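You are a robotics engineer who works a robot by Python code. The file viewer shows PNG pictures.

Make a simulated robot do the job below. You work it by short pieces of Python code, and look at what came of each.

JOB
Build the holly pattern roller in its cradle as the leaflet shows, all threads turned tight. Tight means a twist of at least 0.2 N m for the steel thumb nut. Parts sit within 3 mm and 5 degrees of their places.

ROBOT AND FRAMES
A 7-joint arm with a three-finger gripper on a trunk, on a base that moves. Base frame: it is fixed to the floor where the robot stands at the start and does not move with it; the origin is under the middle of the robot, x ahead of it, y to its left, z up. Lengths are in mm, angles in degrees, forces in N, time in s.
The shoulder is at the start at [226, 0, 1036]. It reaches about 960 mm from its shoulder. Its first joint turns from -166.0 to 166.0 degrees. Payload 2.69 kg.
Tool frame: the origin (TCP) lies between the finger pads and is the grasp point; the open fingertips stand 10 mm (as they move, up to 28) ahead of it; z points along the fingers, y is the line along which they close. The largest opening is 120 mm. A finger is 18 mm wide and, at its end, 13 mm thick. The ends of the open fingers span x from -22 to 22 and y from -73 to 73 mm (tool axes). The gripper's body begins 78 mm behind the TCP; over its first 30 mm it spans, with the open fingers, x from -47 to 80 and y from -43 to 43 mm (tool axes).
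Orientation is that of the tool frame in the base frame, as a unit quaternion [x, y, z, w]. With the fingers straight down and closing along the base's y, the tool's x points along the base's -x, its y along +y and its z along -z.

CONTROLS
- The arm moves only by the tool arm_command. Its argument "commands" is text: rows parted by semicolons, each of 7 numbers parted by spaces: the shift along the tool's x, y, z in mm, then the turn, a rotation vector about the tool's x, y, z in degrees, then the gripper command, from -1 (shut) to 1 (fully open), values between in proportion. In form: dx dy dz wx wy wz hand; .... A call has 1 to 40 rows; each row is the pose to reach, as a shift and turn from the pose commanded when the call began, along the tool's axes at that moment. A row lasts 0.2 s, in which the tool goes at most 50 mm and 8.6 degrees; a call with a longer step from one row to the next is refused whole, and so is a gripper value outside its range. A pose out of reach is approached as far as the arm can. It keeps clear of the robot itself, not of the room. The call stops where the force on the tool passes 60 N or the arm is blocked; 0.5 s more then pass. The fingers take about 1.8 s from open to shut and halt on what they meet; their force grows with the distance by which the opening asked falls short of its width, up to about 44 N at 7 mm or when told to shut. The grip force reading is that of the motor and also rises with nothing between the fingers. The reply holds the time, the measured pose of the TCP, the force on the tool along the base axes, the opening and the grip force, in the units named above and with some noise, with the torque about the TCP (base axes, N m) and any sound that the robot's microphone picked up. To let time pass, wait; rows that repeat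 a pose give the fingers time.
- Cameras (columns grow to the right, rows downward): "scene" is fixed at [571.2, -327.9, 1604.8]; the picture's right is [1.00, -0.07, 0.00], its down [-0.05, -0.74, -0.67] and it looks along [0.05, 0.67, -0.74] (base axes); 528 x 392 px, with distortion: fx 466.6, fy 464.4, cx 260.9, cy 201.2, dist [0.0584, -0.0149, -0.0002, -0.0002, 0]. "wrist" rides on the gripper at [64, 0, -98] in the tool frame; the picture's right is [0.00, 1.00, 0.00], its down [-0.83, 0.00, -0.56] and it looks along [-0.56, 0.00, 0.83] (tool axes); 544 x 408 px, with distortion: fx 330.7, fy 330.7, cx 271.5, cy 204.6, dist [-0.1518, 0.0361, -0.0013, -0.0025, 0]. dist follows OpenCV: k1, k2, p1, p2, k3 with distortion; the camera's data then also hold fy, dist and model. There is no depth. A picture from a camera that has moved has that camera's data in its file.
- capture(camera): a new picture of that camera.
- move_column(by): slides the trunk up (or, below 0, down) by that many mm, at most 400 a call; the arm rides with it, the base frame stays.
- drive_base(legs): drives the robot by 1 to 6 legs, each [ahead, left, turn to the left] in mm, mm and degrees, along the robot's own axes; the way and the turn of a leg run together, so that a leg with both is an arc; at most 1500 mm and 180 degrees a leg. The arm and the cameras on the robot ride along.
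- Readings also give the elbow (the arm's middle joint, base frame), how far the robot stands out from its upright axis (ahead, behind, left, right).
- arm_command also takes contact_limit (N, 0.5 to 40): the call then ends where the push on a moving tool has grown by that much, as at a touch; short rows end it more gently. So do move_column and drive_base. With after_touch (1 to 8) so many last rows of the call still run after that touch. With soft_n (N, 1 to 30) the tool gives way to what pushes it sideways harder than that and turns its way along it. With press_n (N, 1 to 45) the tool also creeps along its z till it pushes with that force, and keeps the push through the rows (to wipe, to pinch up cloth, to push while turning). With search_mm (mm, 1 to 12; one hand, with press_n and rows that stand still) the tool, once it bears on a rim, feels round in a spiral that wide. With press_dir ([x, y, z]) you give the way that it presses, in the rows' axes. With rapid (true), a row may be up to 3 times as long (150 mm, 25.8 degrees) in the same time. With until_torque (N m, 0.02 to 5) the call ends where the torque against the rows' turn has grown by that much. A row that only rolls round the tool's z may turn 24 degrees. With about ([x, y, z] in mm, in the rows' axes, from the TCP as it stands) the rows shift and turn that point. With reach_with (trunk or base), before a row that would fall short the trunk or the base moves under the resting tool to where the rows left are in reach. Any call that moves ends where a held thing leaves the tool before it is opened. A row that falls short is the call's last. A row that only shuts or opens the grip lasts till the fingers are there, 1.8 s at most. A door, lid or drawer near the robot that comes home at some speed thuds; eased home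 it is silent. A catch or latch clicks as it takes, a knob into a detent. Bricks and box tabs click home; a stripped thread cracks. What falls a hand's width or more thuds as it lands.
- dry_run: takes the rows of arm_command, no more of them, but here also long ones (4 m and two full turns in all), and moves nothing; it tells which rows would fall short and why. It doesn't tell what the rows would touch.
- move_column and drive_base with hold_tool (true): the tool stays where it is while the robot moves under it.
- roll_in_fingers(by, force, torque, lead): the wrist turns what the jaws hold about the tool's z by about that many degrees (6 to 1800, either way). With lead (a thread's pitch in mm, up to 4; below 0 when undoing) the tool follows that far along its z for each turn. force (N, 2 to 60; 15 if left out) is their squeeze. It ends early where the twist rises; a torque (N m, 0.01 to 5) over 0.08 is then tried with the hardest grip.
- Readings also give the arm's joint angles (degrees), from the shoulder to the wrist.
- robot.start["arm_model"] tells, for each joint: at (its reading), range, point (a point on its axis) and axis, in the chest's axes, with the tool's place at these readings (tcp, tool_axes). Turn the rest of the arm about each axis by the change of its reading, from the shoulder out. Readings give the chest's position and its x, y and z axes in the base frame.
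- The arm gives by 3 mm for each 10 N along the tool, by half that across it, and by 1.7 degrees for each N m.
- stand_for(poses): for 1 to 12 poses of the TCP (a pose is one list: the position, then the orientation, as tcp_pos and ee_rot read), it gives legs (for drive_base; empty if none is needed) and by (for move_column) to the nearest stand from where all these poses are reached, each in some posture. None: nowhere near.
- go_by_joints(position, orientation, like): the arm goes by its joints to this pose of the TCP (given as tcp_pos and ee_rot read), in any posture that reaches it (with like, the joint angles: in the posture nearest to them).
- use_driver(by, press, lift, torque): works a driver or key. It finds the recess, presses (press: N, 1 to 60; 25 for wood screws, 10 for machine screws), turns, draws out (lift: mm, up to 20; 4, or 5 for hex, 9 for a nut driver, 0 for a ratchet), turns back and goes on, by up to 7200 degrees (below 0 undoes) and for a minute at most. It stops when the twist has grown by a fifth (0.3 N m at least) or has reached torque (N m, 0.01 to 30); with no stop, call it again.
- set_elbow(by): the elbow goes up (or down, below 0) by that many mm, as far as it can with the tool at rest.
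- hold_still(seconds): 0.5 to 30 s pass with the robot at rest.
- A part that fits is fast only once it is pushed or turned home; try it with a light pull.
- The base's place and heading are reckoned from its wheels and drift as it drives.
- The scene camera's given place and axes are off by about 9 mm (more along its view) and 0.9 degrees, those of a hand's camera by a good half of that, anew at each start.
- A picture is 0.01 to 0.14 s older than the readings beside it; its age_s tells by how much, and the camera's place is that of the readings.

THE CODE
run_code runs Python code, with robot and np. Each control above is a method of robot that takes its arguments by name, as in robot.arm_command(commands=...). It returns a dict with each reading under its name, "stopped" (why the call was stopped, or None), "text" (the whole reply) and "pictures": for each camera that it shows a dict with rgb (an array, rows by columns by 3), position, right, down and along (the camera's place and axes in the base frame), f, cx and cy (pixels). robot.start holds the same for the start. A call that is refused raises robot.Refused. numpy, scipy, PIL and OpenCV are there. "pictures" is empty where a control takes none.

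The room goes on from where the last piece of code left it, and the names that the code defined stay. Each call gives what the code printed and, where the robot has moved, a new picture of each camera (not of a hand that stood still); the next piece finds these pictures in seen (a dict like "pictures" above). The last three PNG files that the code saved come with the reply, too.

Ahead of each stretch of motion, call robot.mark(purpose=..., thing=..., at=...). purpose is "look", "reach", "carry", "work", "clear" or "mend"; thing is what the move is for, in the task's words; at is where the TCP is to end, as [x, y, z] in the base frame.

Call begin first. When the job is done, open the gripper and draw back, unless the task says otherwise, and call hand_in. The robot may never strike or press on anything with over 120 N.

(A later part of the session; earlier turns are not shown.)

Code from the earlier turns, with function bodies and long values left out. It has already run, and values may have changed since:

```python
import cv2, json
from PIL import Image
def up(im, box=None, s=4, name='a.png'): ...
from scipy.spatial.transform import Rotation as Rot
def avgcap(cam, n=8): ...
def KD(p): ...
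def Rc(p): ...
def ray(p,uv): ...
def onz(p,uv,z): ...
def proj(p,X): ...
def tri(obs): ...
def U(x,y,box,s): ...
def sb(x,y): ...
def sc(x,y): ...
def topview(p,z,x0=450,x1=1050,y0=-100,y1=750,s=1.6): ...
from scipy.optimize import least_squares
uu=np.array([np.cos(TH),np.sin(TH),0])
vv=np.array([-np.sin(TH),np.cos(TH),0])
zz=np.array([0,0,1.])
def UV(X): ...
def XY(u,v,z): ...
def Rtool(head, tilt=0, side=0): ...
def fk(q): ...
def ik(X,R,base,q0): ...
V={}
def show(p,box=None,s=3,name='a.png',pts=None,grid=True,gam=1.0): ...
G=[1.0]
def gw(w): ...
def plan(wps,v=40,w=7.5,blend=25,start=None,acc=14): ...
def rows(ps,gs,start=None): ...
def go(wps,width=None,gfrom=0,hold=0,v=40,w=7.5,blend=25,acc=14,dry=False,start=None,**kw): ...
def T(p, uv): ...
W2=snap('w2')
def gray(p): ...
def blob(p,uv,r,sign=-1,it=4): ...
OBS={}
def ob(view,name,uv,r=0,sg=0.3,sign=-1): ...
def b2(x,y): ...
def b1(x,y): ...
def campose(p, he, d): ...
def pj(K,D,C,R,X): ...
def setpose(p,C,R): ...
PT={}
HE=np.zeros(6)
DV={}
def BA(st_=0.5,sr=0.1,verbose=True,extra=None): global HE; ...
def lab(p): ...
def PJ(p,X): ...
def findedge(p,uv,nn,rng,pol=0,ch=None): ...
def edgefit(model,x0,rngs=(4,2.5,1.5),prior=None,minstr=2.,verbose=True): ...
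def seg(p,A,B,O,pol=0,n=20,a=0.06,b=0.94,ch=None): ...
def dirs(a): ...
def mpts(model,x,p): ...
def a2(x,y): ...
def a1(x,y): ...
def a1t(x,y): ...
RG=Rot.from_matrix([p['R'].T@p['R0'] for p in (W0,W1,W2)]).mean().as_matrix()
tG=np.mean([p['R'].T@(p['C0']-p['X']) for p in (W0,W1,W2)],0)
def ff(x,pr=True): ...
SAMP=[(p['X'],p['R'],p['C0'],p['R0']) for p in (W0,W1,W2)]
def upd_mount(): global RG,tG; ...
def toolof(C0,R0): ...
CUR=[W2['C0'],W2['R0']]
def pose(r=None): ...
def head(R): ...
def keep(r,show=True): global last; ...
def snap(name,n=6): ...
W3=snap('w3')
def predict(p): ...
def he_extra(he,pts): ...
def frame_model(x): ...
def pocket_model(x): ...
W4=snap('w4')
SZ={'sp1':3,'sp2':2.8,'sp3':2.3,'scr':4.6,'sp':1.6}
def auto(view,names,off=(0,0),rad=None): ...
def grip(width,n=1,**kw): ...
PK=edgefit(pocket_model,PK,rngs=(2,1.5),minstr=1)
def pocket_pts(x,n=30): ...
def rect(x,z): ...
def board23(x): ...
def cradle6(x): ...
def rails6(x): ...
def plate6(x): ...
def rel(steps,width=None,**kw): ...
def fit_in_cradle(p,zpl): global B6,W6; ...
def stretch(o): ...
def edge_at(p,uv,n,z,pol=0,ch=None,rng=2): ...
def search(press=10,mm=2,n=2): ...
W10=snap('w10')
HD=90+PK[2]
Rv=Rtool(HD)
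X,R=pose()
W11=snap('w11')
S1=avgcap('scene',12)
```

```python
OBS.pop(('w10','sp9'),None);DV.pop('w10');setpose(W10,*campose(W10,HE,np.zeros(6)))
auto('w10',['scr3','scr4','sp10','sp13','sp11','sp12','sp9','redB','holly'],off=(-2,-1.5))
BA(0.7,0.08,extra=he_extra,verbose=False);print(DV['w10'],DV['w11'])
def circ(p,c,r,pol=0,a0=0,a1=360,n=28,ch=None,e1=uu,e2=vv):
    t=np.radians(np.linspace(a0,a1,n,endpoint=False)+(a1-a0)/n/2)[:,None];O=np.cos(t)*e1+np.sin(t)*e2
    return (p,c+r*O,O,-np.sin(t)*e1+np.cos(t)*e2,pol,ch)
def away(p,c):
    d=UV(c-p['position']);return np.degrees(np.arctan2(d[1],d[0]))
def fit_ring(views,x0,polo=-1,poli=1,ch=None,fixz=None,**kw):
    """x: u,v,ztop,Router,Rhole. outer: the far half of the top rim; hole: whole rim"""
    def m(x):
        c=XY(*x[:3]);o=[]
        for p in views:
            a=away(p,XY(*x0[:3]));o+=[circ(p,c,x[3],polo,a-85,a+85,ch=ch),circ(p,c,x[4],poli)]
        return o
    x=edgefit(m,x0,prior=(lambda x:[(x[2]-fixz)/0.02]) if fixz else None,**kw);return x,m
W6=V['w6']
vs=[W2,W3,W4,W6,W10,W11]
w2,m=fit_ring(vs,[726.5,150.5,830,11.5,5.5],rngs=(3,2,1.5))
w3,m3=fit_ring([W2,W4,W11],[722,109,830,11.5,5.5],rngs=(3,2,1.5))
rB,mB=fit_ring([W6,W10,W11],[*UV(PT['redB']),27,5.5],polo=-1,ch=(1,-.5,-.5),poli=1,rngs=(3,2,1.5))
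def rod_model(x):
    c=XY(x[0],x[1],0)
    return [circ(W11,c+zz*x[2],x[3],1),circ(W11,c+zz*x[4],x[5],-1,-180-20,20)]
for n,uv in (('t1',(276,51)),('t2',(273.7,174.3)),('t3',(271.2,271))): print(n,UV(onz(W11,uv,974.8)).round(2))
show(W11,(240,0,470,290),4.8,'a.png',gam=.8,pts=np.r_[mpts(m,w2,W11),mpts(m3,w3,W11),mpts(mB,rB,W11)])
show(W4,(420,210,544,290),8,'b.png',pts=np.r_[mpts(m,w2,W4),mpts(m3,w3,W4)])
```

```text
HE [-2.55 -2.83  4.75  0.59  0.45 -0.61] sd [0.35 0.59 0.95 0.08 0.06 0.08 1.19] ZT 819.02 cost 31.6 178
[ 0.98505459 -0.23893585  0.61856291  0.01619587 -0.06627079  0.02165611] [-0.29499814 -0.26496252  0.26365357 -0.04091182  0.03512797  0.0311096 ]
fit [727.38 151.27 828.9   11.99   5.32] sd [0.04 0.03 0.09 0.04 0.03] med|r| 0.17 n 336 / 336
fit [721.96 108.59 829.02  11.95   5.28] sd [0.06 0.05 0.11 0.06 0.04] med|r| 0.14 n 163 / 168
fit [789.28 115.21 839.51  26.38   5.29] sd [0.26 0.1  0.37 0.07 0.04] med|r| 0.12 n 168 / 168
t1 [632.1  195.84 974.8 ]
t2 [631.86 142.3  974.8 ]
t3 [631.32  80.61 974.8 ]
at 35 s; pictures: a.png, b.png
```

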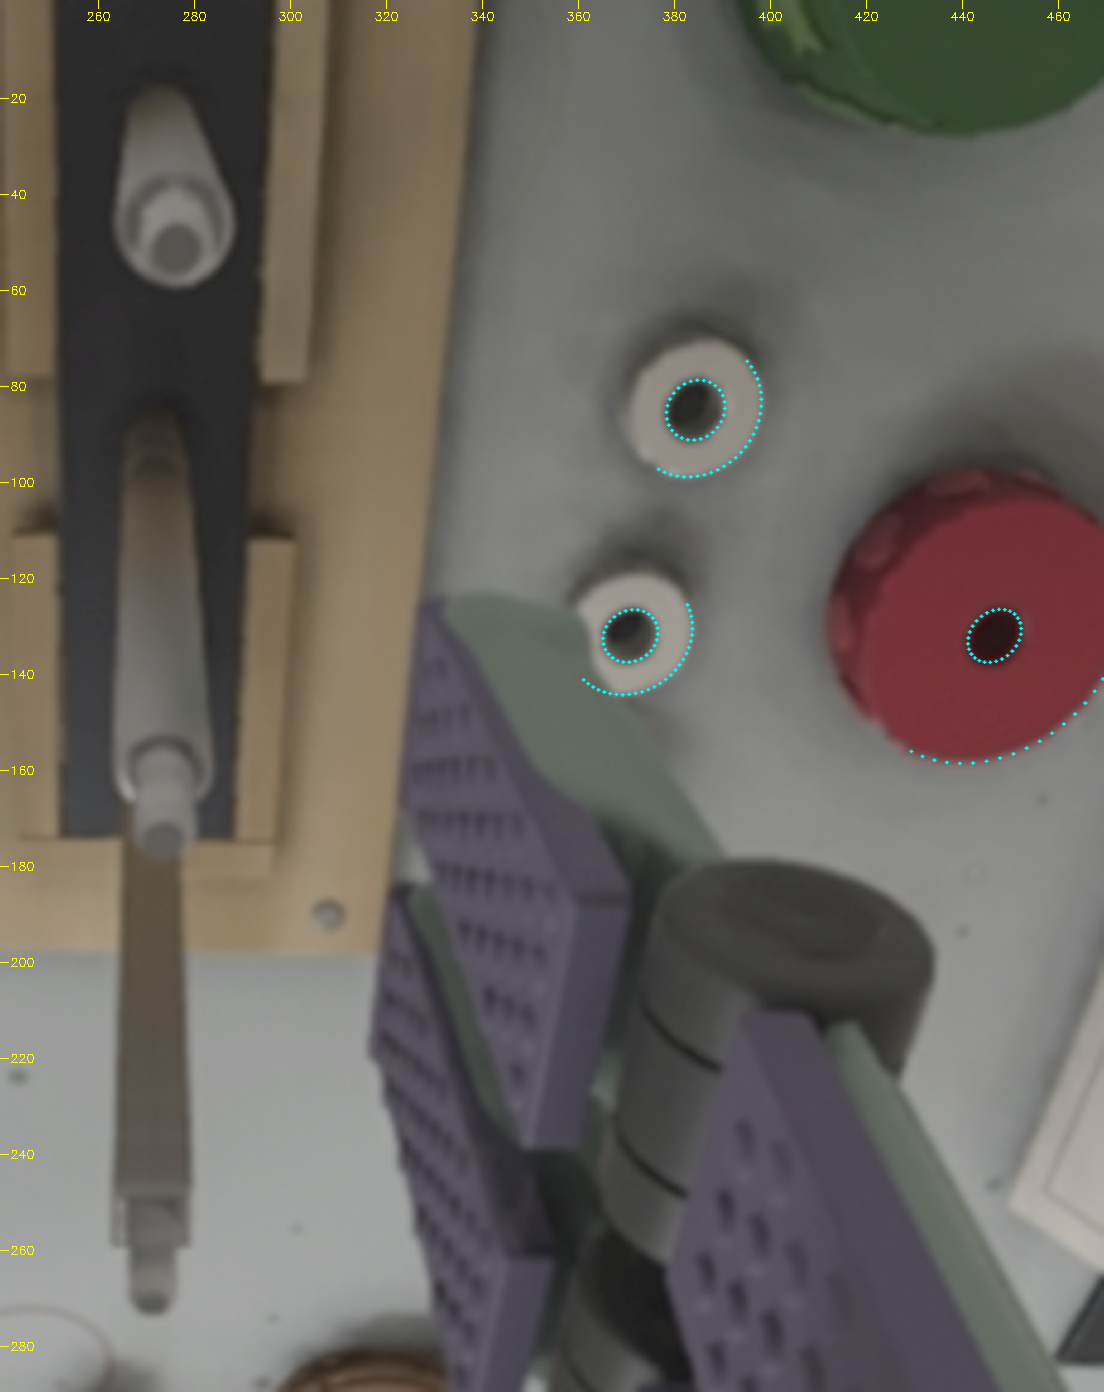

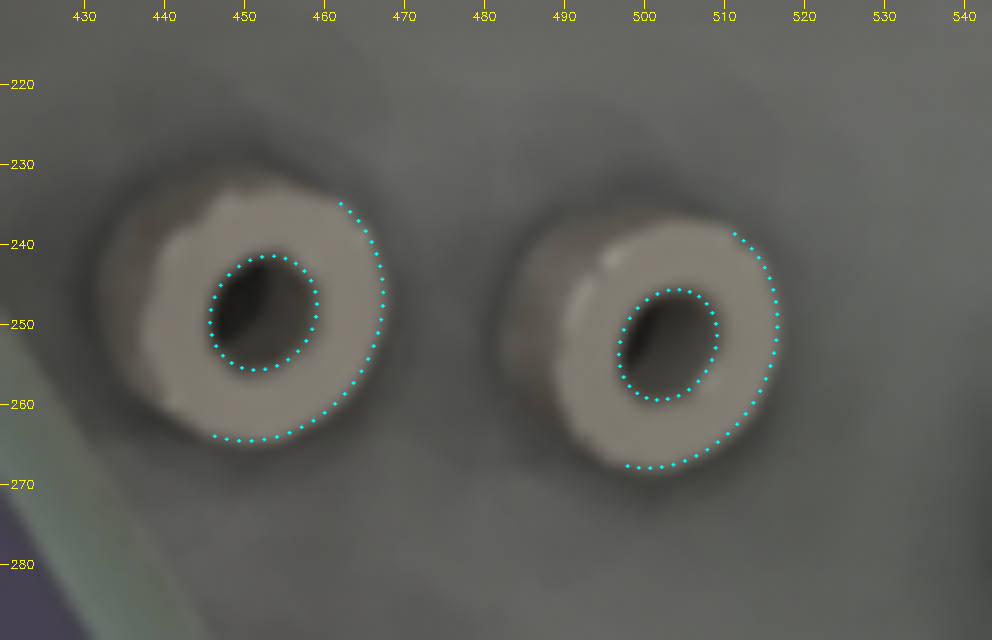

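```python
def pose(r=None):
    if r is not None: return np.array(r['tcp_pos'],float),Rot.from_quat(r['ee_rot']).as_matrix()
    X,R=toolof(*CUR);X2,R2=SAMP[-1][:2]
    return (X+X2)/2,Rot.from_matrix([R,R2]).mean().as_matrix()
def camtool(): return tG+RG@HE[:3],RG@Rot.from_rotvec(np.radians(HE[3:])).as_matrix()
def toolpose(p):
    t,Rt=camtool();R=Rc(p)@Rt.T;return p['position']-R@t,R
def intool(p,X):
    Xt,R=toolpose(p);return R.T@(X-Xt)
Xg=XY(w2[0],w2[1],849.5)
robot.mark(purpose='reach',thing='white spacer',at=Xg.tolist())
r=go([(XY(w2[0],w2[1],1018),Rv),(Xg+zz*40,Rv),(Xg,Rv)],width=38,v=38,acc=11,blend=36,start=toolpose(W11))
Wa=snap('a1');xa,m=fit_ring([Wa],w2,fixz=w2[2],rngs=(6,3,1.5))
print('in tool',intool(Wa,XY(*xa[:3])).round(2))
show(Wa,None,2.5,'a.png',pts=np.r_[mpts(m,xa,Wa),list(predict(Wa).values())])
```

```text
t 37.9 stop None | uvz [727.18 151.14 848.76] (raw [726.6 151.4 848.4] ) head 111.12 zuv [ 0.0007 -0.0035 -1.    ] F [-1.  -0.3  1. ] T [-0.01 -0.02  0.  ] w 37.7 0.0
   q [34.2, 101.6, -89.2, 118.8, -79.4, 85.3, -5.1] elbow [ 653. -203. 1110.] trunk [-613.0, 1.0] {"joints allow a turn about the tool's z of": [180.0, -160.0]}
fit [727.09 151.17 828.9   12.2    5.31] sd [0.04 0.04 0.02 0.05 0.03] med|r| 0.12 n 55 / 56
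in tool [ 0.35 -0.65 20.21]
at 38 s; pictures: scene, wrist, a.png
```

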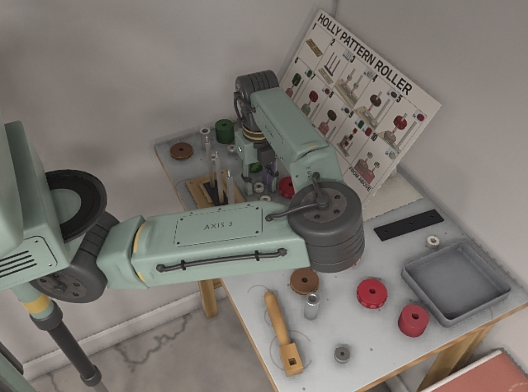

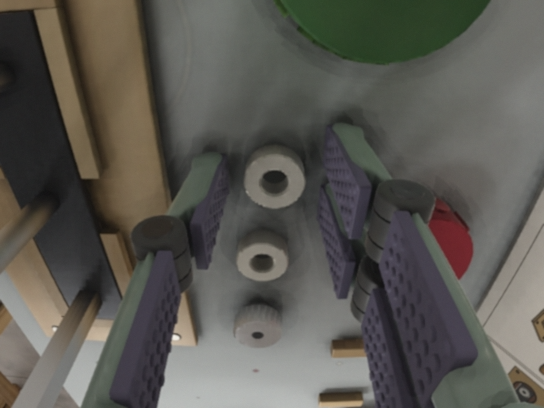

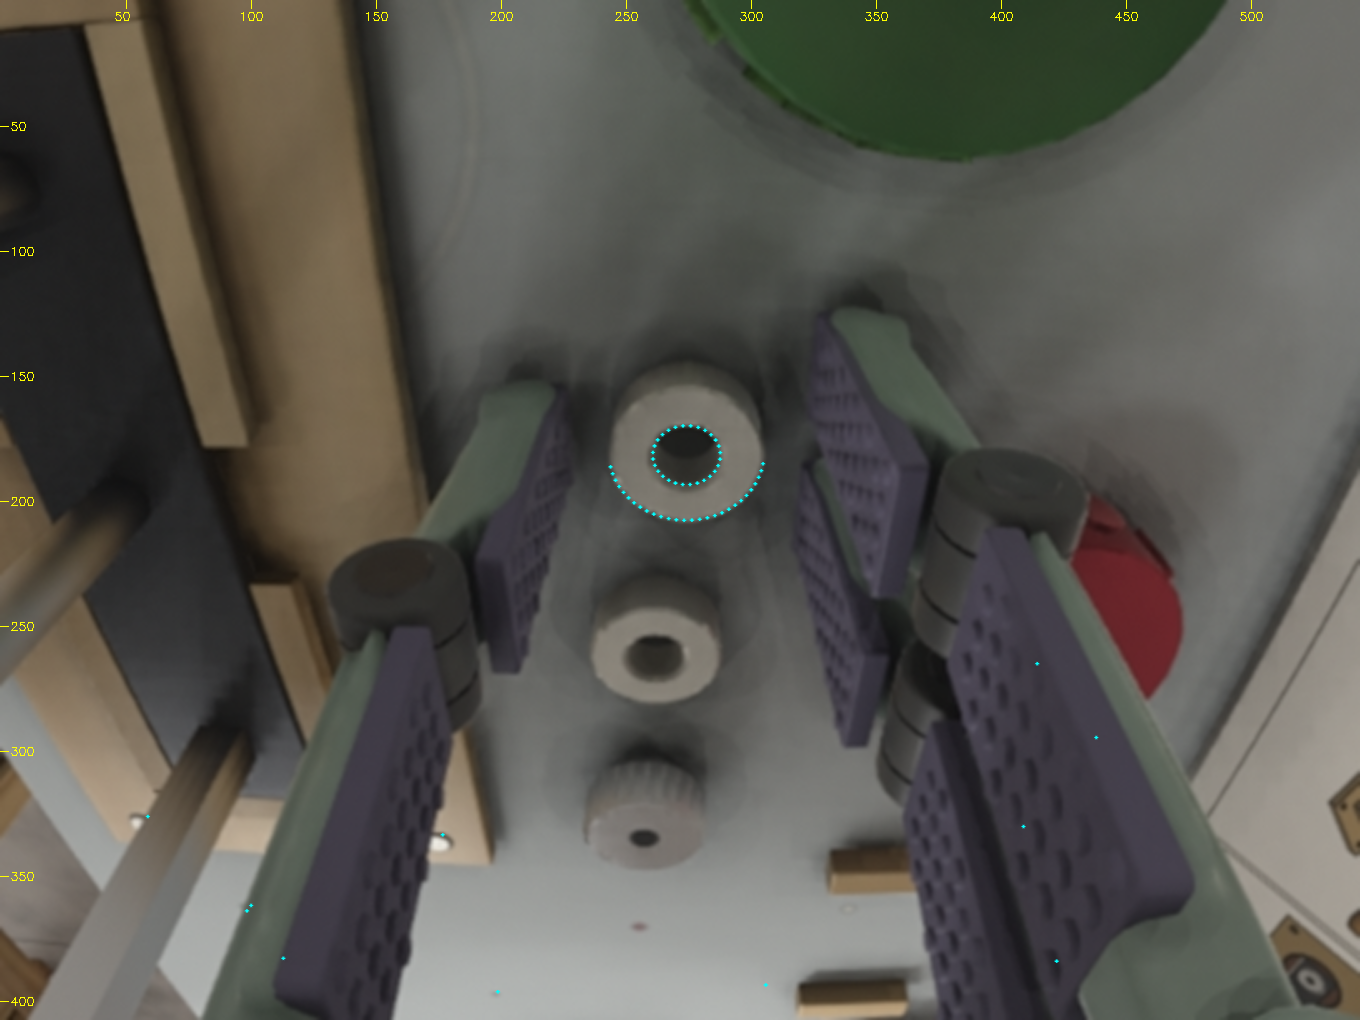

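```python
r=grip(18.5)
Wb=snap('b1');xb,m=fit_ring([Wb],xa,fixz=w2[2],rngs=(4,2,1.5));print('in tool',intool(Wb,XY(*xb[:3])).round(2))
hb=intool(Wb,XY(*xb[:3]))
ROD=[XY(632.1,195.9,976),XY(631.7,143.6,976),XY(631.1,83.1,976)]
Xh=ROD[0]+zz*(10+5)-Rv@hb
robot.mark(purpose='carry',thing='white spacer',at=(Xh-zz*90).tolist())
X,R=pose()
r=go([(np.r_[X[:2],Xh[2]+8],Rv),(Xh+zz*8,Rv),(Xh,Rv)],v=38,acc=11,blend=26)
Wc=snap('c1');show(Wc,None,2.5,'a.png',pts=np.r_[list(predict(Wc).values()),PJ(Wc,np.array(ROD))])
```

```text
t 38.9 stop None | uvz [726.98 151.65 848.44] (raw [726.3 153.4 848.7] ) head 111.13 zuv [ 0.0012 -0.0038 -1.    ] F [ 0.  -0.1 -0. ] T [-0.03 -0.04 -0.02] w 22.9 25.3
   q [34.2, 101.7, -89.1, 118.8, -79.3, 85.3, -5.1] elbow [ 655. -200. 1110.] trunk [-613.0, 1.0] {"joints allow a turn about the tool's z of": [180.0, -160.0]}
fit [727.46 151.04 828.9   12.1    5.24] sd [0.04 0.05 0.02 0.05 0.03] med|r| 0.12 n 52 / 56
in tool [ 1.21 -0.31 19.28]
t 41.4 stop None | uvz [ 633.18  193.76 1010.87] (raw [ 633.2  194.3 1011.1] ) head 111.20 zuv [-0.0024  0.0039 -1.    ] F [ 0.3 -0.3 -0.3] T [-0.02  0.01  0.  ] w 22.9 24.3
   q [28.9, 112.1, -67.2, 119.8, -59.3, 97.0, 8.0] elbow [ 648. -162. 1185.] trunk [-613.0, 1.0] {"joints allow a turn about the tool's z of": [170.0, -190.0]}
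at 41 s; pictures: scene, wrist, a.png
```

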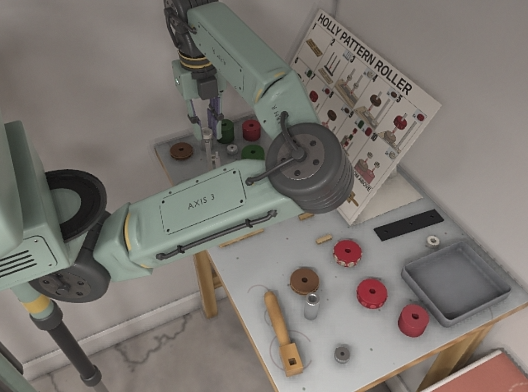

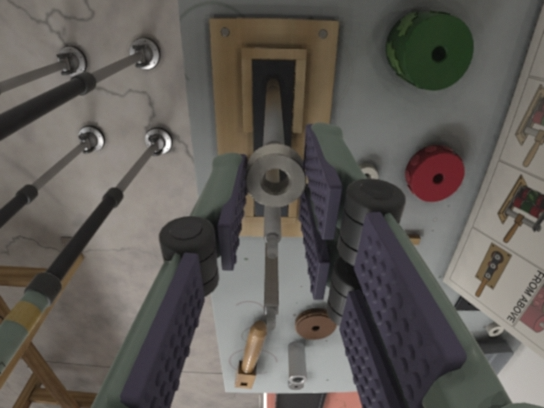

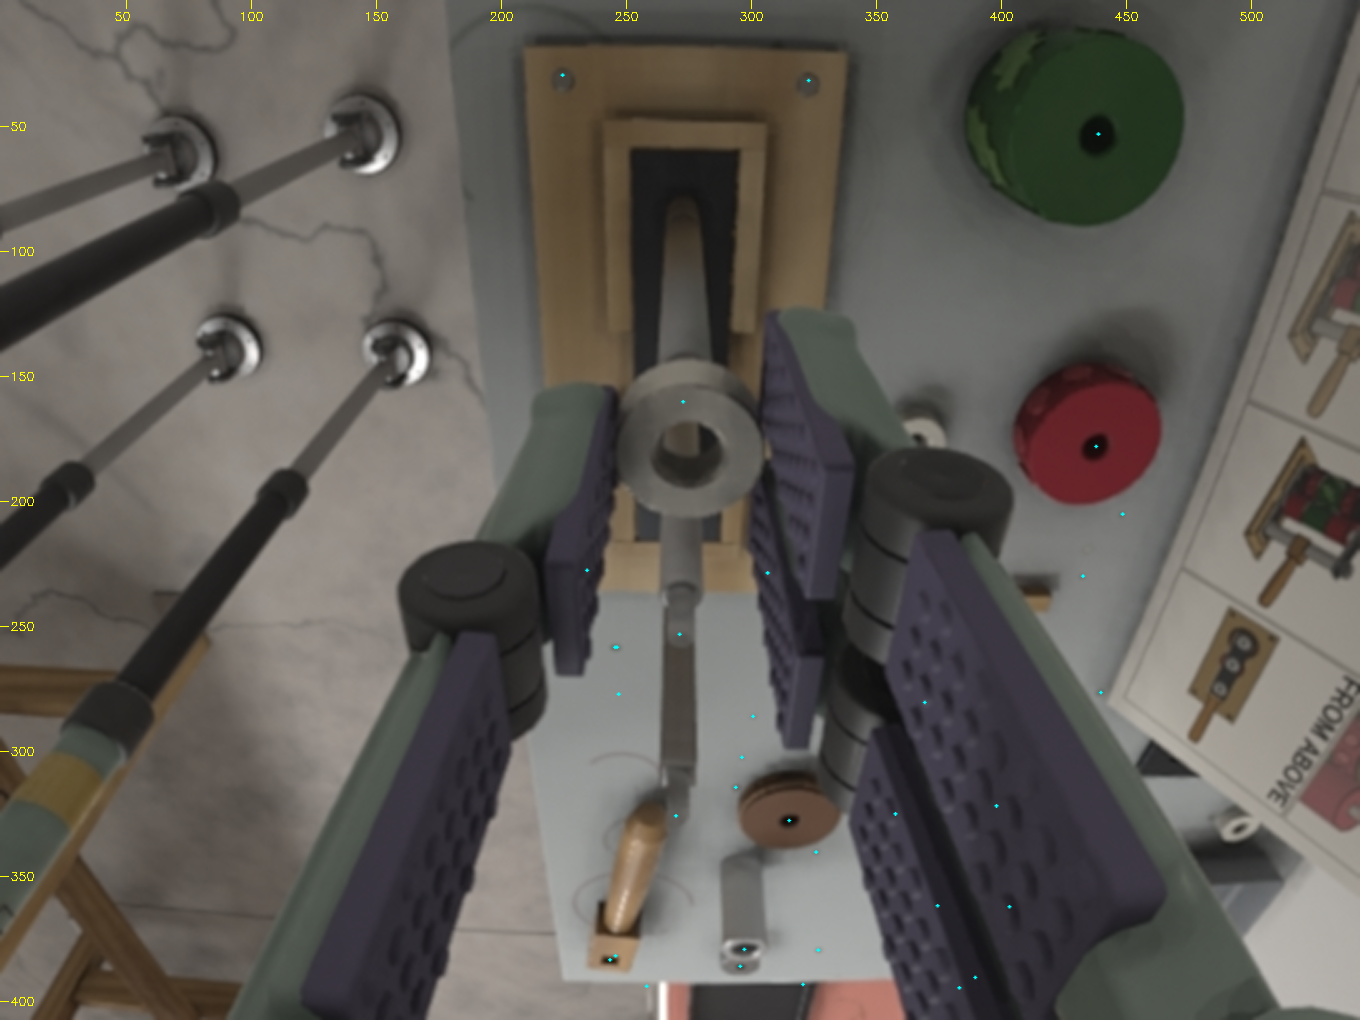

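```python
auto('c1',['scr3','scr4','sp10','sp7','sp6','sp3','sp4','sp9','sp11','sp12','redB','holly','brown2','sp2'],off=(0,.7))
BA(0.7,0.08,extra=he_extra,verbose=False);print(DV['c1'],DV['w11'],tG+RG@HE[:3])
o1=stretch(show(Wc,(240,130,310,340),6.5,None));o2=stretch(show(W11,(240,10,310,220),6.5,None));o3=stretch(show(W11,(240,140,310,350),6.5,None))
Image.fromarray(np.hstack([o1,o2,o3])).save('a.png')
```

```text
HE [-2.61 -2.75  4.46  0.58  0.44 -0.62] sd [0.35 0.57 0.92 0.07 0.06 0.08 1.09] ZT 819.31 cost 41.4 206
[-0.16447843  0.35579786  0.50872698  0.03298328  0.01018087 -0.02896172] [-0.17478595 -0.46824136  0.16820495 -0.04770412  0.0310598   0.04008013] [ 63.63843603  -2.8584685  -93.5466557 ]
at 41 s; pictures: a.png
```

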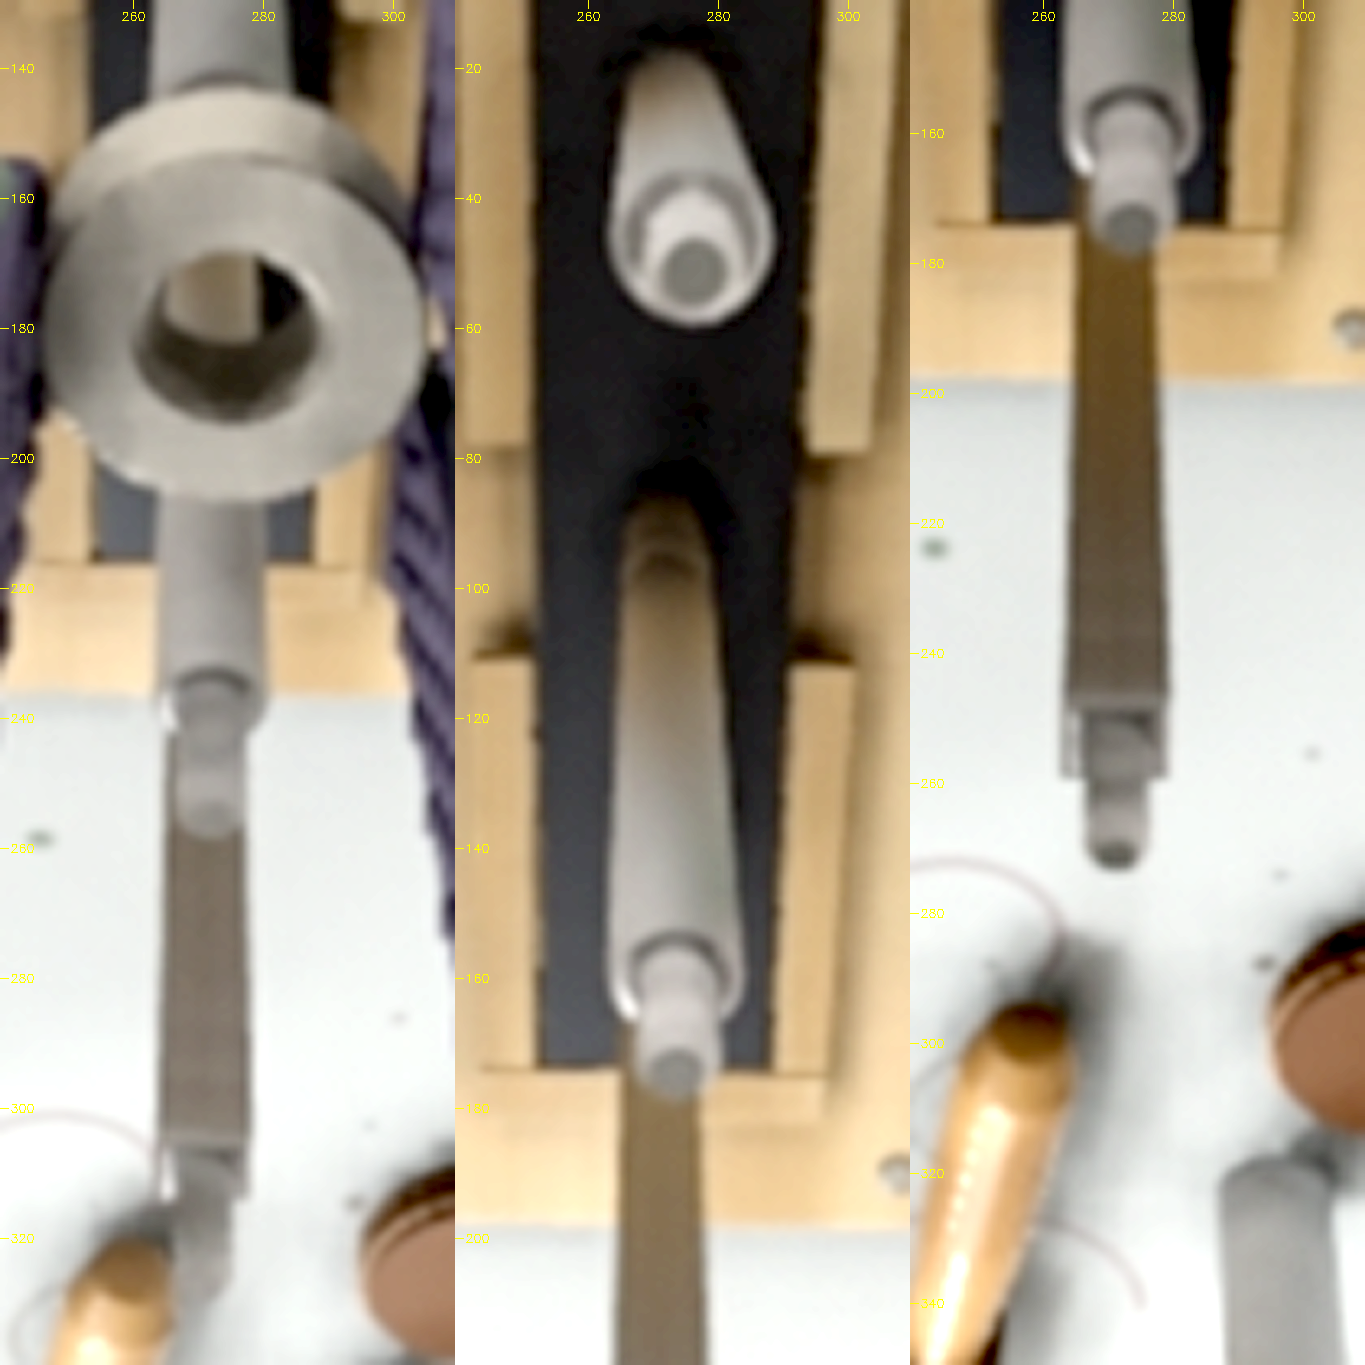

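```python
t2,e=tri([(Wc,np.array((271.8,255.4))),(W11,np.array((273.6,174.7)))]);print(UV(t2),e)
t3,e=tri([(Wc,np.array((271,328.5))),(W11,np.array((271,271.2)))]);print(UV(t3),e)
print(UV(onz(W11,(276.2,51.2),t2[2])))
def cyl(p,c,r,z0,z1,n=10,pol=0,tilt=(0,0),sides=(-1,1)):
    d=c-p['position'];d[2]=0;L=np.linalg.norm(d);d/=L;nrm=np.cross(zz,d);k=min(r/L,.99);o=[]
    for s_ in sides:
        O=s_*nrm*np.sqrt(1-k*k)-d*k;A=c+r*O;A[2]=z0;B=c+r*O;B[2]=z1
        A=A+XY(*tilt,0)*(z0-c[2]);B=B+XY(*tilt,0)*(z1-c[2])
        o.append(seg(p,A,B,O,pol,n,0,1))
    return o
def rods_m(x):
    c1=XY(x[0],195.9,960);c2=XY(x[1],143.4,960);t=(x[3],0)
    return cyl(Wc,c1,x[2],850,945,14,-1,t)+cyl(W11,c1,x[2],870,955,10,-1,t)+cyl(W11,c2,x[2],860,955,12,-1,t)+cyl(Wc,c2,x[2],925,955,8,0,t)
xr=edgefit(rods_m,[632.1,631.8,5,0],rngs=(3,2,1.5))
def held_ring(p,x0,Ro,Rh,polo=0,poli=0,ch=None,zprior=None,arcs=((200,340),(40,140))):
    """part's top face in the hand; returns u,v,z"""
    def m(x):
        c=XY(*x[:3]);X,R=toolpose(p);e1=-R[:,1];e2=R[:,0]
        return [circ(p,c,Ro,polo,a,b,ch=ch,e1=e1,e2=e2) for a,b in arcs]+[circ(p,c,x[3],poli,n=40,e1=e1,e2=e2)]
    x=edgefit(m,[*x0,Rh],rngs=(4,2.5,1.5),prior=zprior);return x,m
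X,R=toolpose(Wc)
xc,m=held_ring(Wc,UV(X+R@hb),12.1,5.4,poli=1,arcs=((195,345),))
print(intool(Wc,XY(*xc[:3])),UV(X))
show(Wc,(230,60,320,260),6,'a.png',pts=np.r_[mpts(m,xc,Wc),mpts(rods_m,xr,Wc)])
```

```text
[631.75595874 143.1158964  977.23373709] [array([-0., -0.]), array([0., 0.])]
[631.36106993  84.75661776 979.52174797] [array([-0.4, -0. ]), array([0.4, 0. ])]
[632.07303846 195.90825618 977.23373709]
fit [632.23 631.82   5.15  -0.  ] sd [0.05 0.05 0.02 0.  ] med|r| 0.11 n 85 / 88
fit [632.8  191.48 986.96   6.11] sd [0.06 0.4  0.66 0.05] med|r| 0.24 n 59 / 68
[-2.31304505 -0.27252732 24.14066907] [ 633.13915774  193.70399615 1011.10947635]
at 41 s; pictures: a.png
```

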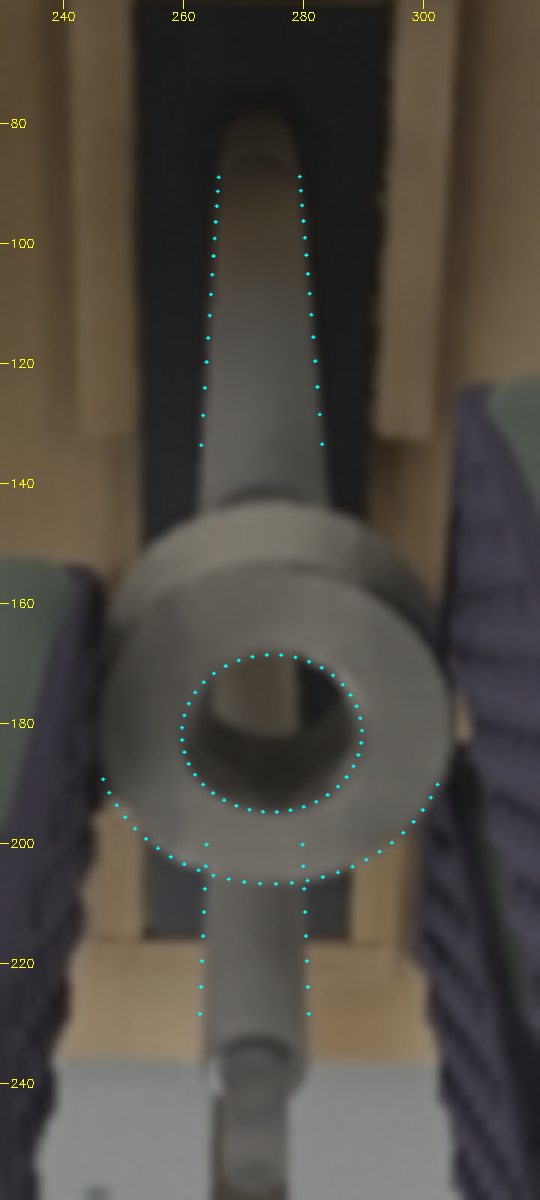

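```python
w2,_=fit_ring([W2,W3,W4,W6,W10,W11],w2,rngs=(2,1.5));w3,_=fit_ring([W2,W4,W11],w3,rngs=(2,1.5))
def loc_a(x):
    d=XY(*x[:3]);o=[]
    for w in (w2,w3):
        c=XY(*w[:3])-d;a=away(Wa,c);o+=[circ(Wa,c,x[3],-1,a-85,a+85),circ(Wa,c,x[4],1)]
    return o
da=edgefit(loc_a,[0,0,0,12,5.3],rngs=(3,2,1.5))
hz=intool(Wa,XY(*w2[:3])-XY(*da[:3]));print(hz)
def held(p,ztool,Ro,Rh=5.5,g=(0,0),polo=0,poli=1,ch=None,arcs=((195,345),),draw=None,rngs=(5,2.5,1.5)):
    X,R=toolpose(p);e1=-R[:,1];e2=R[:,0]
    def m(x):
        c=X+R@np.array([x[0],x[1],ztool])
        return [circ(p,c,x[2],polo,a,b,ch=ch,e1=e1,e2=e2) for a,b in arcs]+[circ(p,c,x[3],poli,n=40,e1=e1,e2=e2)]
    x=edgefit(m,[*g,Ro,Rh],rngs=rngs)
    if draw: 
        uv=mpts(m,x,p);show(p,(uv[:,0].min()-25,uv[:,1].min()-45,uv[:,0].max()+25,uv[:,1].max()+25),5,draw,pts=uv,gam=.7)
    return np.array([x[0],x[1],ztool])
h=held(Wc,hz[2],12.1,5.4,(0.5,-.3),draw='a.png');held(Wb,hz[2],12.1,5.4,(0.5,-.3))
X,R=toolpose(Wc);print(UV(X+R@h),UV(R[:,2]))
```

```text
fit [727.23 151.08 829.29  11.97   5.31] sd [0.04 0.03 0.09 0.04 0.03] med|r| 0.16 n 336 / 336
fit [721.85 108.46 829.37  11.93   5.28] sd [0.06 0.05 0.11 0.06 0.04] med|r| 0.16 n 163 / 168
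fit [ 0.26 -0.38 -0.28 12.16  5.31] sd [0.03 0.11 0.17 0.05 0.03] med|r| 0.16 n 100 / 112
[ 0.32154322 -0.66364402 19.60767303]
fit [ 0.23 -0.36 11.63  5.88] sd [0.05 0.05 0.06 0.04] med|r| 0.23 n 58 / 68
fit [ 0.91 -0.37 12.19  5.26] sd [0.04 0.03 0.05 0.03] med|r| 0.12 n 62 / 68
[632.75402523 194.00674124 991.50327539] [-0.00143615  0.00349858 -0.99999285]
at 41 s; pictures: a.png
```

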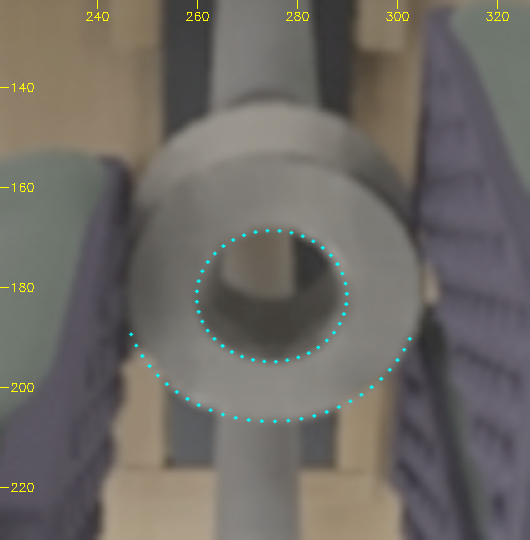

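```python
ROD=[XY(632.15,195.8,977),XY(631.8,143.3,977),XY(631.3,83.0,977)]
def thread(p,h,rod,zend,lim=5,lat=3,step=5):
    X,R=toolpose(p);d=UV(rod-(X+R@h))[:2];dz=zend-X[2];print('corr',d.round(2),'dz',round(dz,1))
    n=int(np.ceil((-dz-lat)/step))
    steps=[(d[0],d[1],-lat*.4)]+[(d[0],d[1],z) for z in np.linspace(-lat,dz,n+1)]
    return rel(steps,contact_limit=lim)
r=thread(Wc,np.array([.65,-.37,19.6]),ROD[0],905)
Wd=snap('d1');show(Wd,None,2,'a.png')
```

```text
corr [-0.6   1.37] dz -106.1
t 46.3 stop None | uvz [632.31 195.01 905.18] (raw [632.  194.8 905.6] ) head 111.17 zuv [-0.0026  0.0043 -1.    ] F [0.1 0.3 0. ] T [ 0.02 -0.02 -0.02] w 22.9 24.1
   q [28.5, 106.1, -79.7, 127.7, -71.0, 87.8, 10.9] elbow [ 660. -168. 1140.] trunk [-613.0, 1.0] {"joints allow a turn about the tool's z of": [160.0, -190.0]}
at 46 s; pictures: scene, wrist, a.png
```

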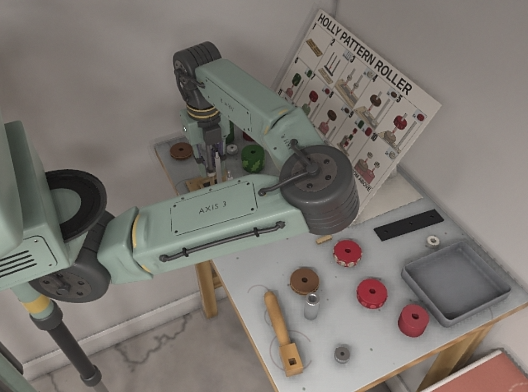

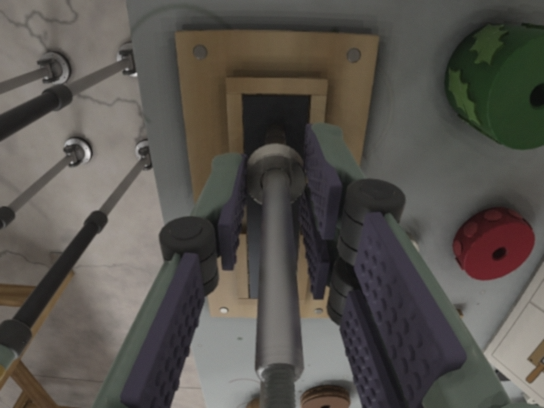

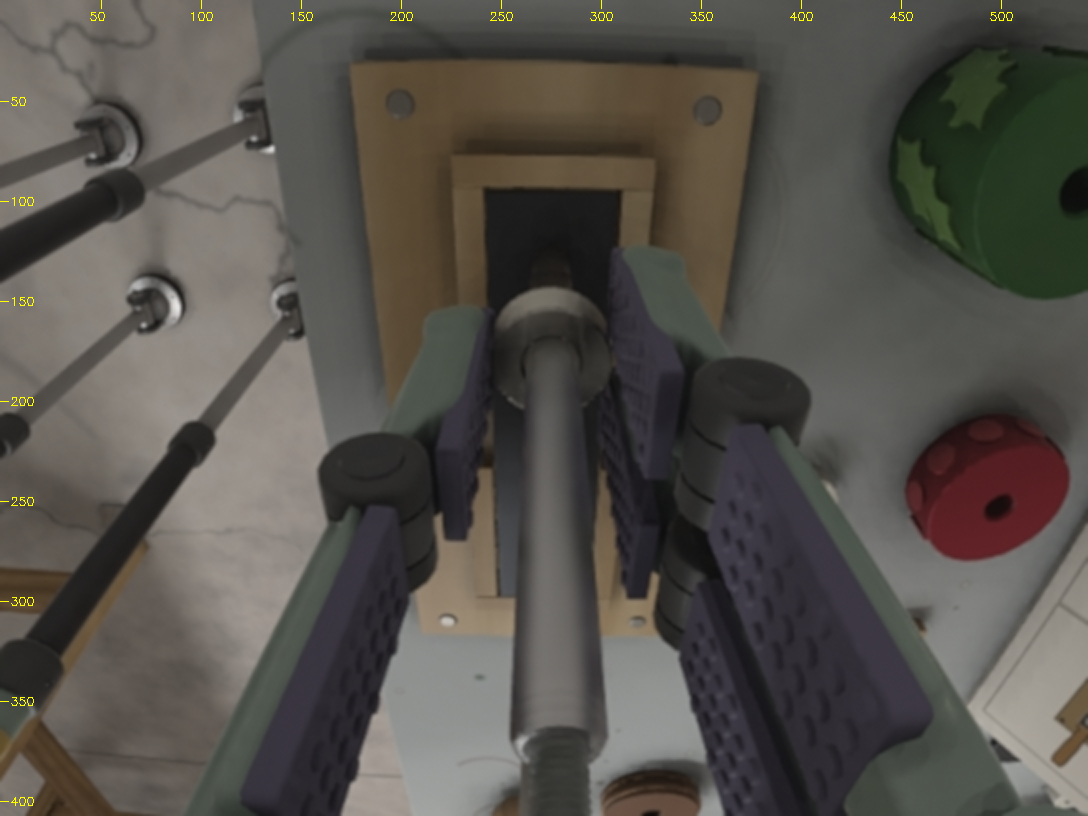

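```python
robot.mark(purpose='clear',thing='white spacer',at=XY(632,195,1018).tolist())
r=grip(33)
We=snap('e1',2);show(We,(150,20,400,300),3,'b.png')
X,R=pose();Xg=XY(w3[0],w3[1],849.5)
robot.mark(purpose='reach',thing='white spacer',at=Xg.tolist())
r=go([(np.r_[X[:2],1024],Rv),(np.r_[Xg[:2],1024],Rv),(Xg,Rv)],v=42,acc=12,blend=30)
Wa=snap('a2');xa,m=fit_ring([Wa],w3,fixz=w3[2],rngs=(6,3,1.5))
print('in tool',intool(Wa,XY(*xa[:3])).round(2))
show(Wa,None,2,'a.png',pts=mpts(m,xa,Wa))
```

```text
t 46.9 stop None | uvz [632.16 195.03 905.43] (raw [631.9 194.9 905.8] ) head 111.17 zuv [-0.0025  0.0045 -1.    ] F [-0.1 -0.2 -0. ] T [0.   0.01 0.01] w 32.9 0.1
   q [28.5, 106.1, -79.7, 127.7, -71.0, 87.8, 10.9] elbow [ 660. -168. 1140.] trunk [-613.0, 1.0] {"joints allow a turn about the tool's z of": [160.0, -190.0]}
t 49.9 stop None | uvz [721.87 107.87 849.74] (raw [722.4 108.2 849.2] ) head 111.48 zuv [ 0.0021  0.0027 -1.    ] F [ 0.3 -0.   0. ] T [-0.03 -0.01  0.01] w 32.9 0.0
   q [41.4, 95.8, -84.9, 123.0, -82.5, 91.0, -7.9] elbow [ 637. -242. 1074.] trunk [-613.0, 1.0] {"joints allow a turn about the tool's z of": [180.0, -160.0]}
fit [720.05 108.06 829.37  12.22   5.31] sd [0.03 0.04 0.02 0.05 0.03] med|r| 0.16 n 54 / 56
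in tool [ 0.42 -1.31 20.91]
at 50 s; pictures: scene, wrist, b.png, a.png
```

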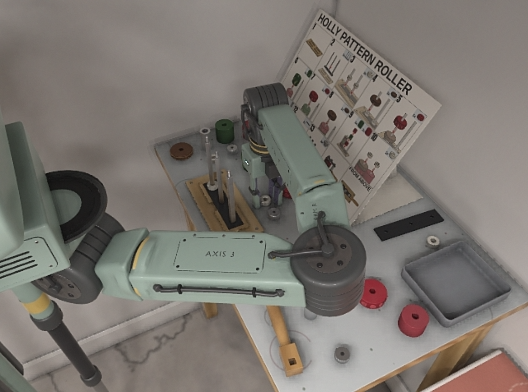

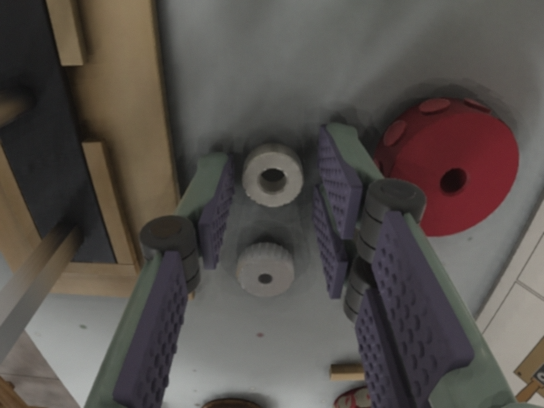

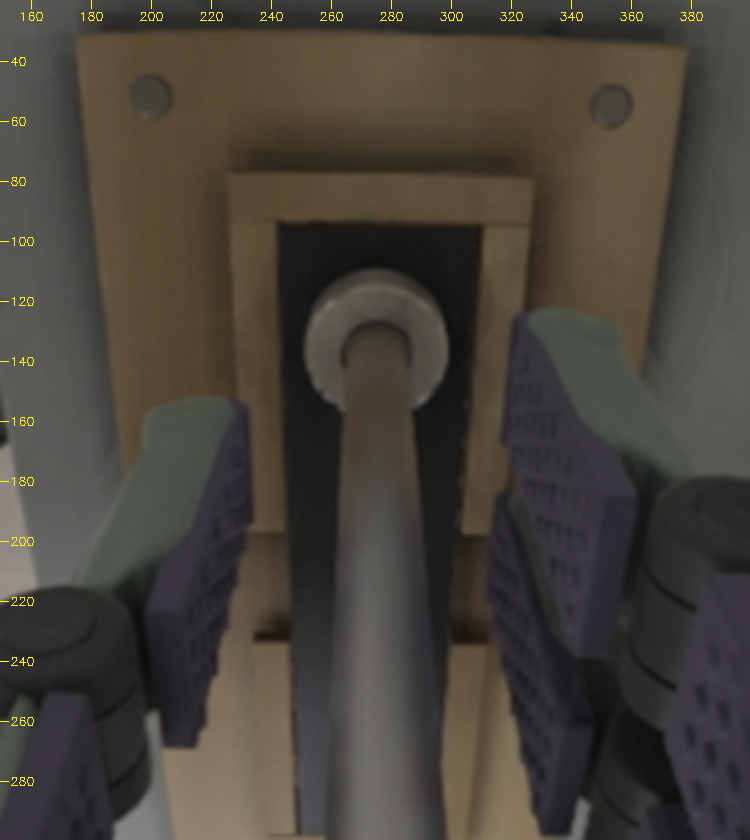

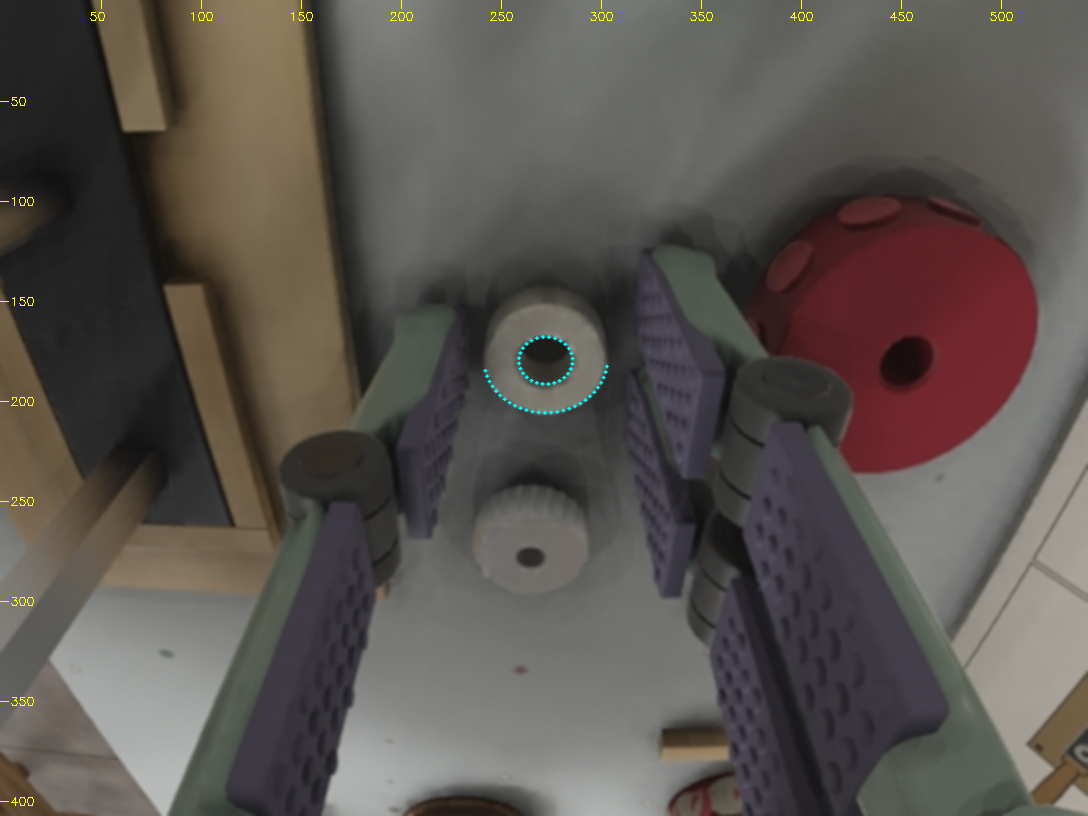

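```python
def fingermask(p):
    im=p['rgb'].astype(float);R_,G_,B_=im[...,0],im[...,1],im[...,2];s=im.sum(2)+1
    m=((B_-G_)/s>0.022)&((R_-B_)/s<0.02)|(((G_-R_)/s>0.028)&((G_-B_)/s>0.02)&((G_-B_)/s<0.07))
    m=cv2.morphologyEx(m.astype(np.uint8),cv2.MORPH_OPEN,np.ones((3,3)));m=cv2.morphologyEx(m,cv2.MORPH_CLOSE,np.ones((15,15)))
    return cv2.dilate(m,np.ones((7,7)))>0
FEAT=['scr1','scr2','scr3','scr4','sp1','sp2','sp3','sp4','sp5','sp6','sp7','sp8','sp9','sp10','sp11','sp12','sp13','redB','holly','brown2','redA','redstar','redplain2','nut3']
def pnp(p,skip=(),draw=None,verbose=True):
    m=fingermask(p);K,D=KD(p);Xc,Rc_=toolof(p['C0'],p['R0']);Xa,Ra=p.get('avg',(Xc,Rc_))
    t,Rt=camtool();C0=Xa+Ra@t;R0=Ra@Rt;d=np.zeros(6)
    cam=lambda d:(C0+d[:3],Rot.from_rotvec(np.radians(d[3:])).as_matrix()@R0)
    for tol in (3.5,1.6):
        setpose(p,*cam(d));use=[]
        for n in FEAT:
            if n in skip: continue
            dep=(PT[n]-p['position'])@p['along']
            if dep<40 or (PT[n]-p['position'])@p['along']/np.linalg.norm(PT[n]-p['position'])<.65: continue
            uv=PJ(p,PT[n]);r=SZ.get(n,SZ['scr'] if n.startswith('scr') else SZ['sp'] if n.startswith('sp') else 6.3);r=max(r*p['f']/dep+0.7,2.2)
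            if not(r+3<uv[0]<541-r and r+3<uv[1]<405-r) or m[int(uv[1]),int(uv[0])]: continue
            c,s_=blob(p,uv,r,it=6)
            if s_>3 and np.linalg.norm(c-uv)<tol: use.append((n,c,0.3 if not n.startswith('scr') else 0.45))
        if not use: print('no features');break
        Xs=np.array([PT[n] for n,_,_ in use]);uv=np.array([c for _,c,_ in use]);sg=np.array([s_ for _,_,s_ in use])
        def f(d):
            z=(pj(K,D,*cam(d),Xs)-uv)/sg[:,None];z=z/np.sqrt(1+(z**2).sum(1,keepdims=True)/6)**.8
            return np.r_[z.ravel(),d/[.55,.55,.55,.06,.06,.06]]
        s=least_squares(f,d);d=s.x
    setpose(p,*cam(d))
    if use and verbose:
        e=PJ(p,Xs)-uv;print('pnp',UV(d[:3]).round(2),d[3:].round(2),' '.join('%s:%.1f'%(n,np.linalg.norm(x)) for (n,_,_),x in zip(use,e)))
    return p
def look(name,n=6,**kw):
    p=snap(name,n);V.pop(name);ALL[name]=p;p['avg']=pose();return pnp(p,**kw)
ALL={}
def rods_pts(p):
    o=[]
    for c in ROD: o+=cyl(p,c.copy(),5,850,960,8)
    return np.r_[np.concatenate([PJ(p,e[1]) for e in o]),PJ(p,np.array(ROD))]
def carry_to(rod,h,thick,gap=5,over=8,R=None,via=[],thing='',zend=None,**kw):
    R=Rv if R is None else R
    Xh=rod+zz*(thick+gap)-R@h;X,R0=pose()
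    robot.mark(purpose='carry',thing=thing,at=[Xh[0],Xh[1],zend or Xh[2]])
    zt=Xh[2]+over
    return go((via or [(np.r_[X[:2],zt],R0)])+[(np.r_[Xh[:2],zt],R),(Xh,R)],**{**dict(v=42,acc=12,blend=26),**kw})
Wa['avg']=pose();pnp(Wa);print(intool(Wa,XY(*w3[:3])))
hz=toolpose(Wa)[0][2]-w3[2]
r=grip(18.5)
r=carry_to(ROD[1],np.array([.6,-.37,hz]),10,thing='white spacer',zend=905)
Wc=look('c2');h=held(Wc,hz,12.1,5.4,(0.5,-.3),draw='b.png')
X,R=toolpose(Wc);print(hz,UV(X+R@h))
show(Wc,(150,0,400,408),3,'a.png',pts=rods_pts(Wc))
```

```text
pnp [ 1.18 -0.4  -0.84] [ 0.05 -0.02  0.06] sp6:0.1 sp7:0.0 sp10:0.1 sp11:0.6 redB:0.3
[ 0.84721167 -1.39135296 19.49375268]
t 51.0 stop None | uvz [721.87 107.81 849.75] (raw [722.4 108.1 849.2] ) head 111.48 zuv [ 0.0022  0.0029 -1.    ] F [-0.2 -0.2 -0.2] T [-0.03 -0.01  0.04] w 23.2 22.0
   q [41.4, 95.8, -84.9, 123.0, -82.5, 90.9, -7.8] elbow [ 637. -242. 1074.] trunk [-613.0, 1.0] {"joints allow a turn about the tool's z of": [180.0, -160.0]}
t 53.4 stop None | uvz [ 632.87  143.75 1011.57] (raw [ 632.8  143.2 1012.1] ) head 111.50 zuv [ 0.0001 -0.0041 -1.    ] F [ 0.5 -0.6 -0.1] T [0.   0.01 0.01] w 23.2 21.5
   q [37.3, 110.0, -63.6, 124.5, -58.4, 98.9, 4.6] elbow [ 628. -210. 1175.] trunk [-613.0, 1.0] {"joints allow a turn about the tool's z of": [170.0, -180.0]}
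pnp [ 0.19 -0.34 -0.11] [ 0.02  0.   -0.  ] sp2:0.1 sp3:0.2 sp6:0.1 sp9:0.4 sp11:0.2 sp12:0.1 redB:0.1 nut3:0.6
fit [ 0.76 -0.11 11.58  5.91] sd [0.03 0.04 0.06 0.03] med|r| 0.14 n 57 / 68
19.494523128235187 [632.97226671 144.12711371 991.94206065]
at 53 s; pictures: scene, wrist, b.png, a.png
```

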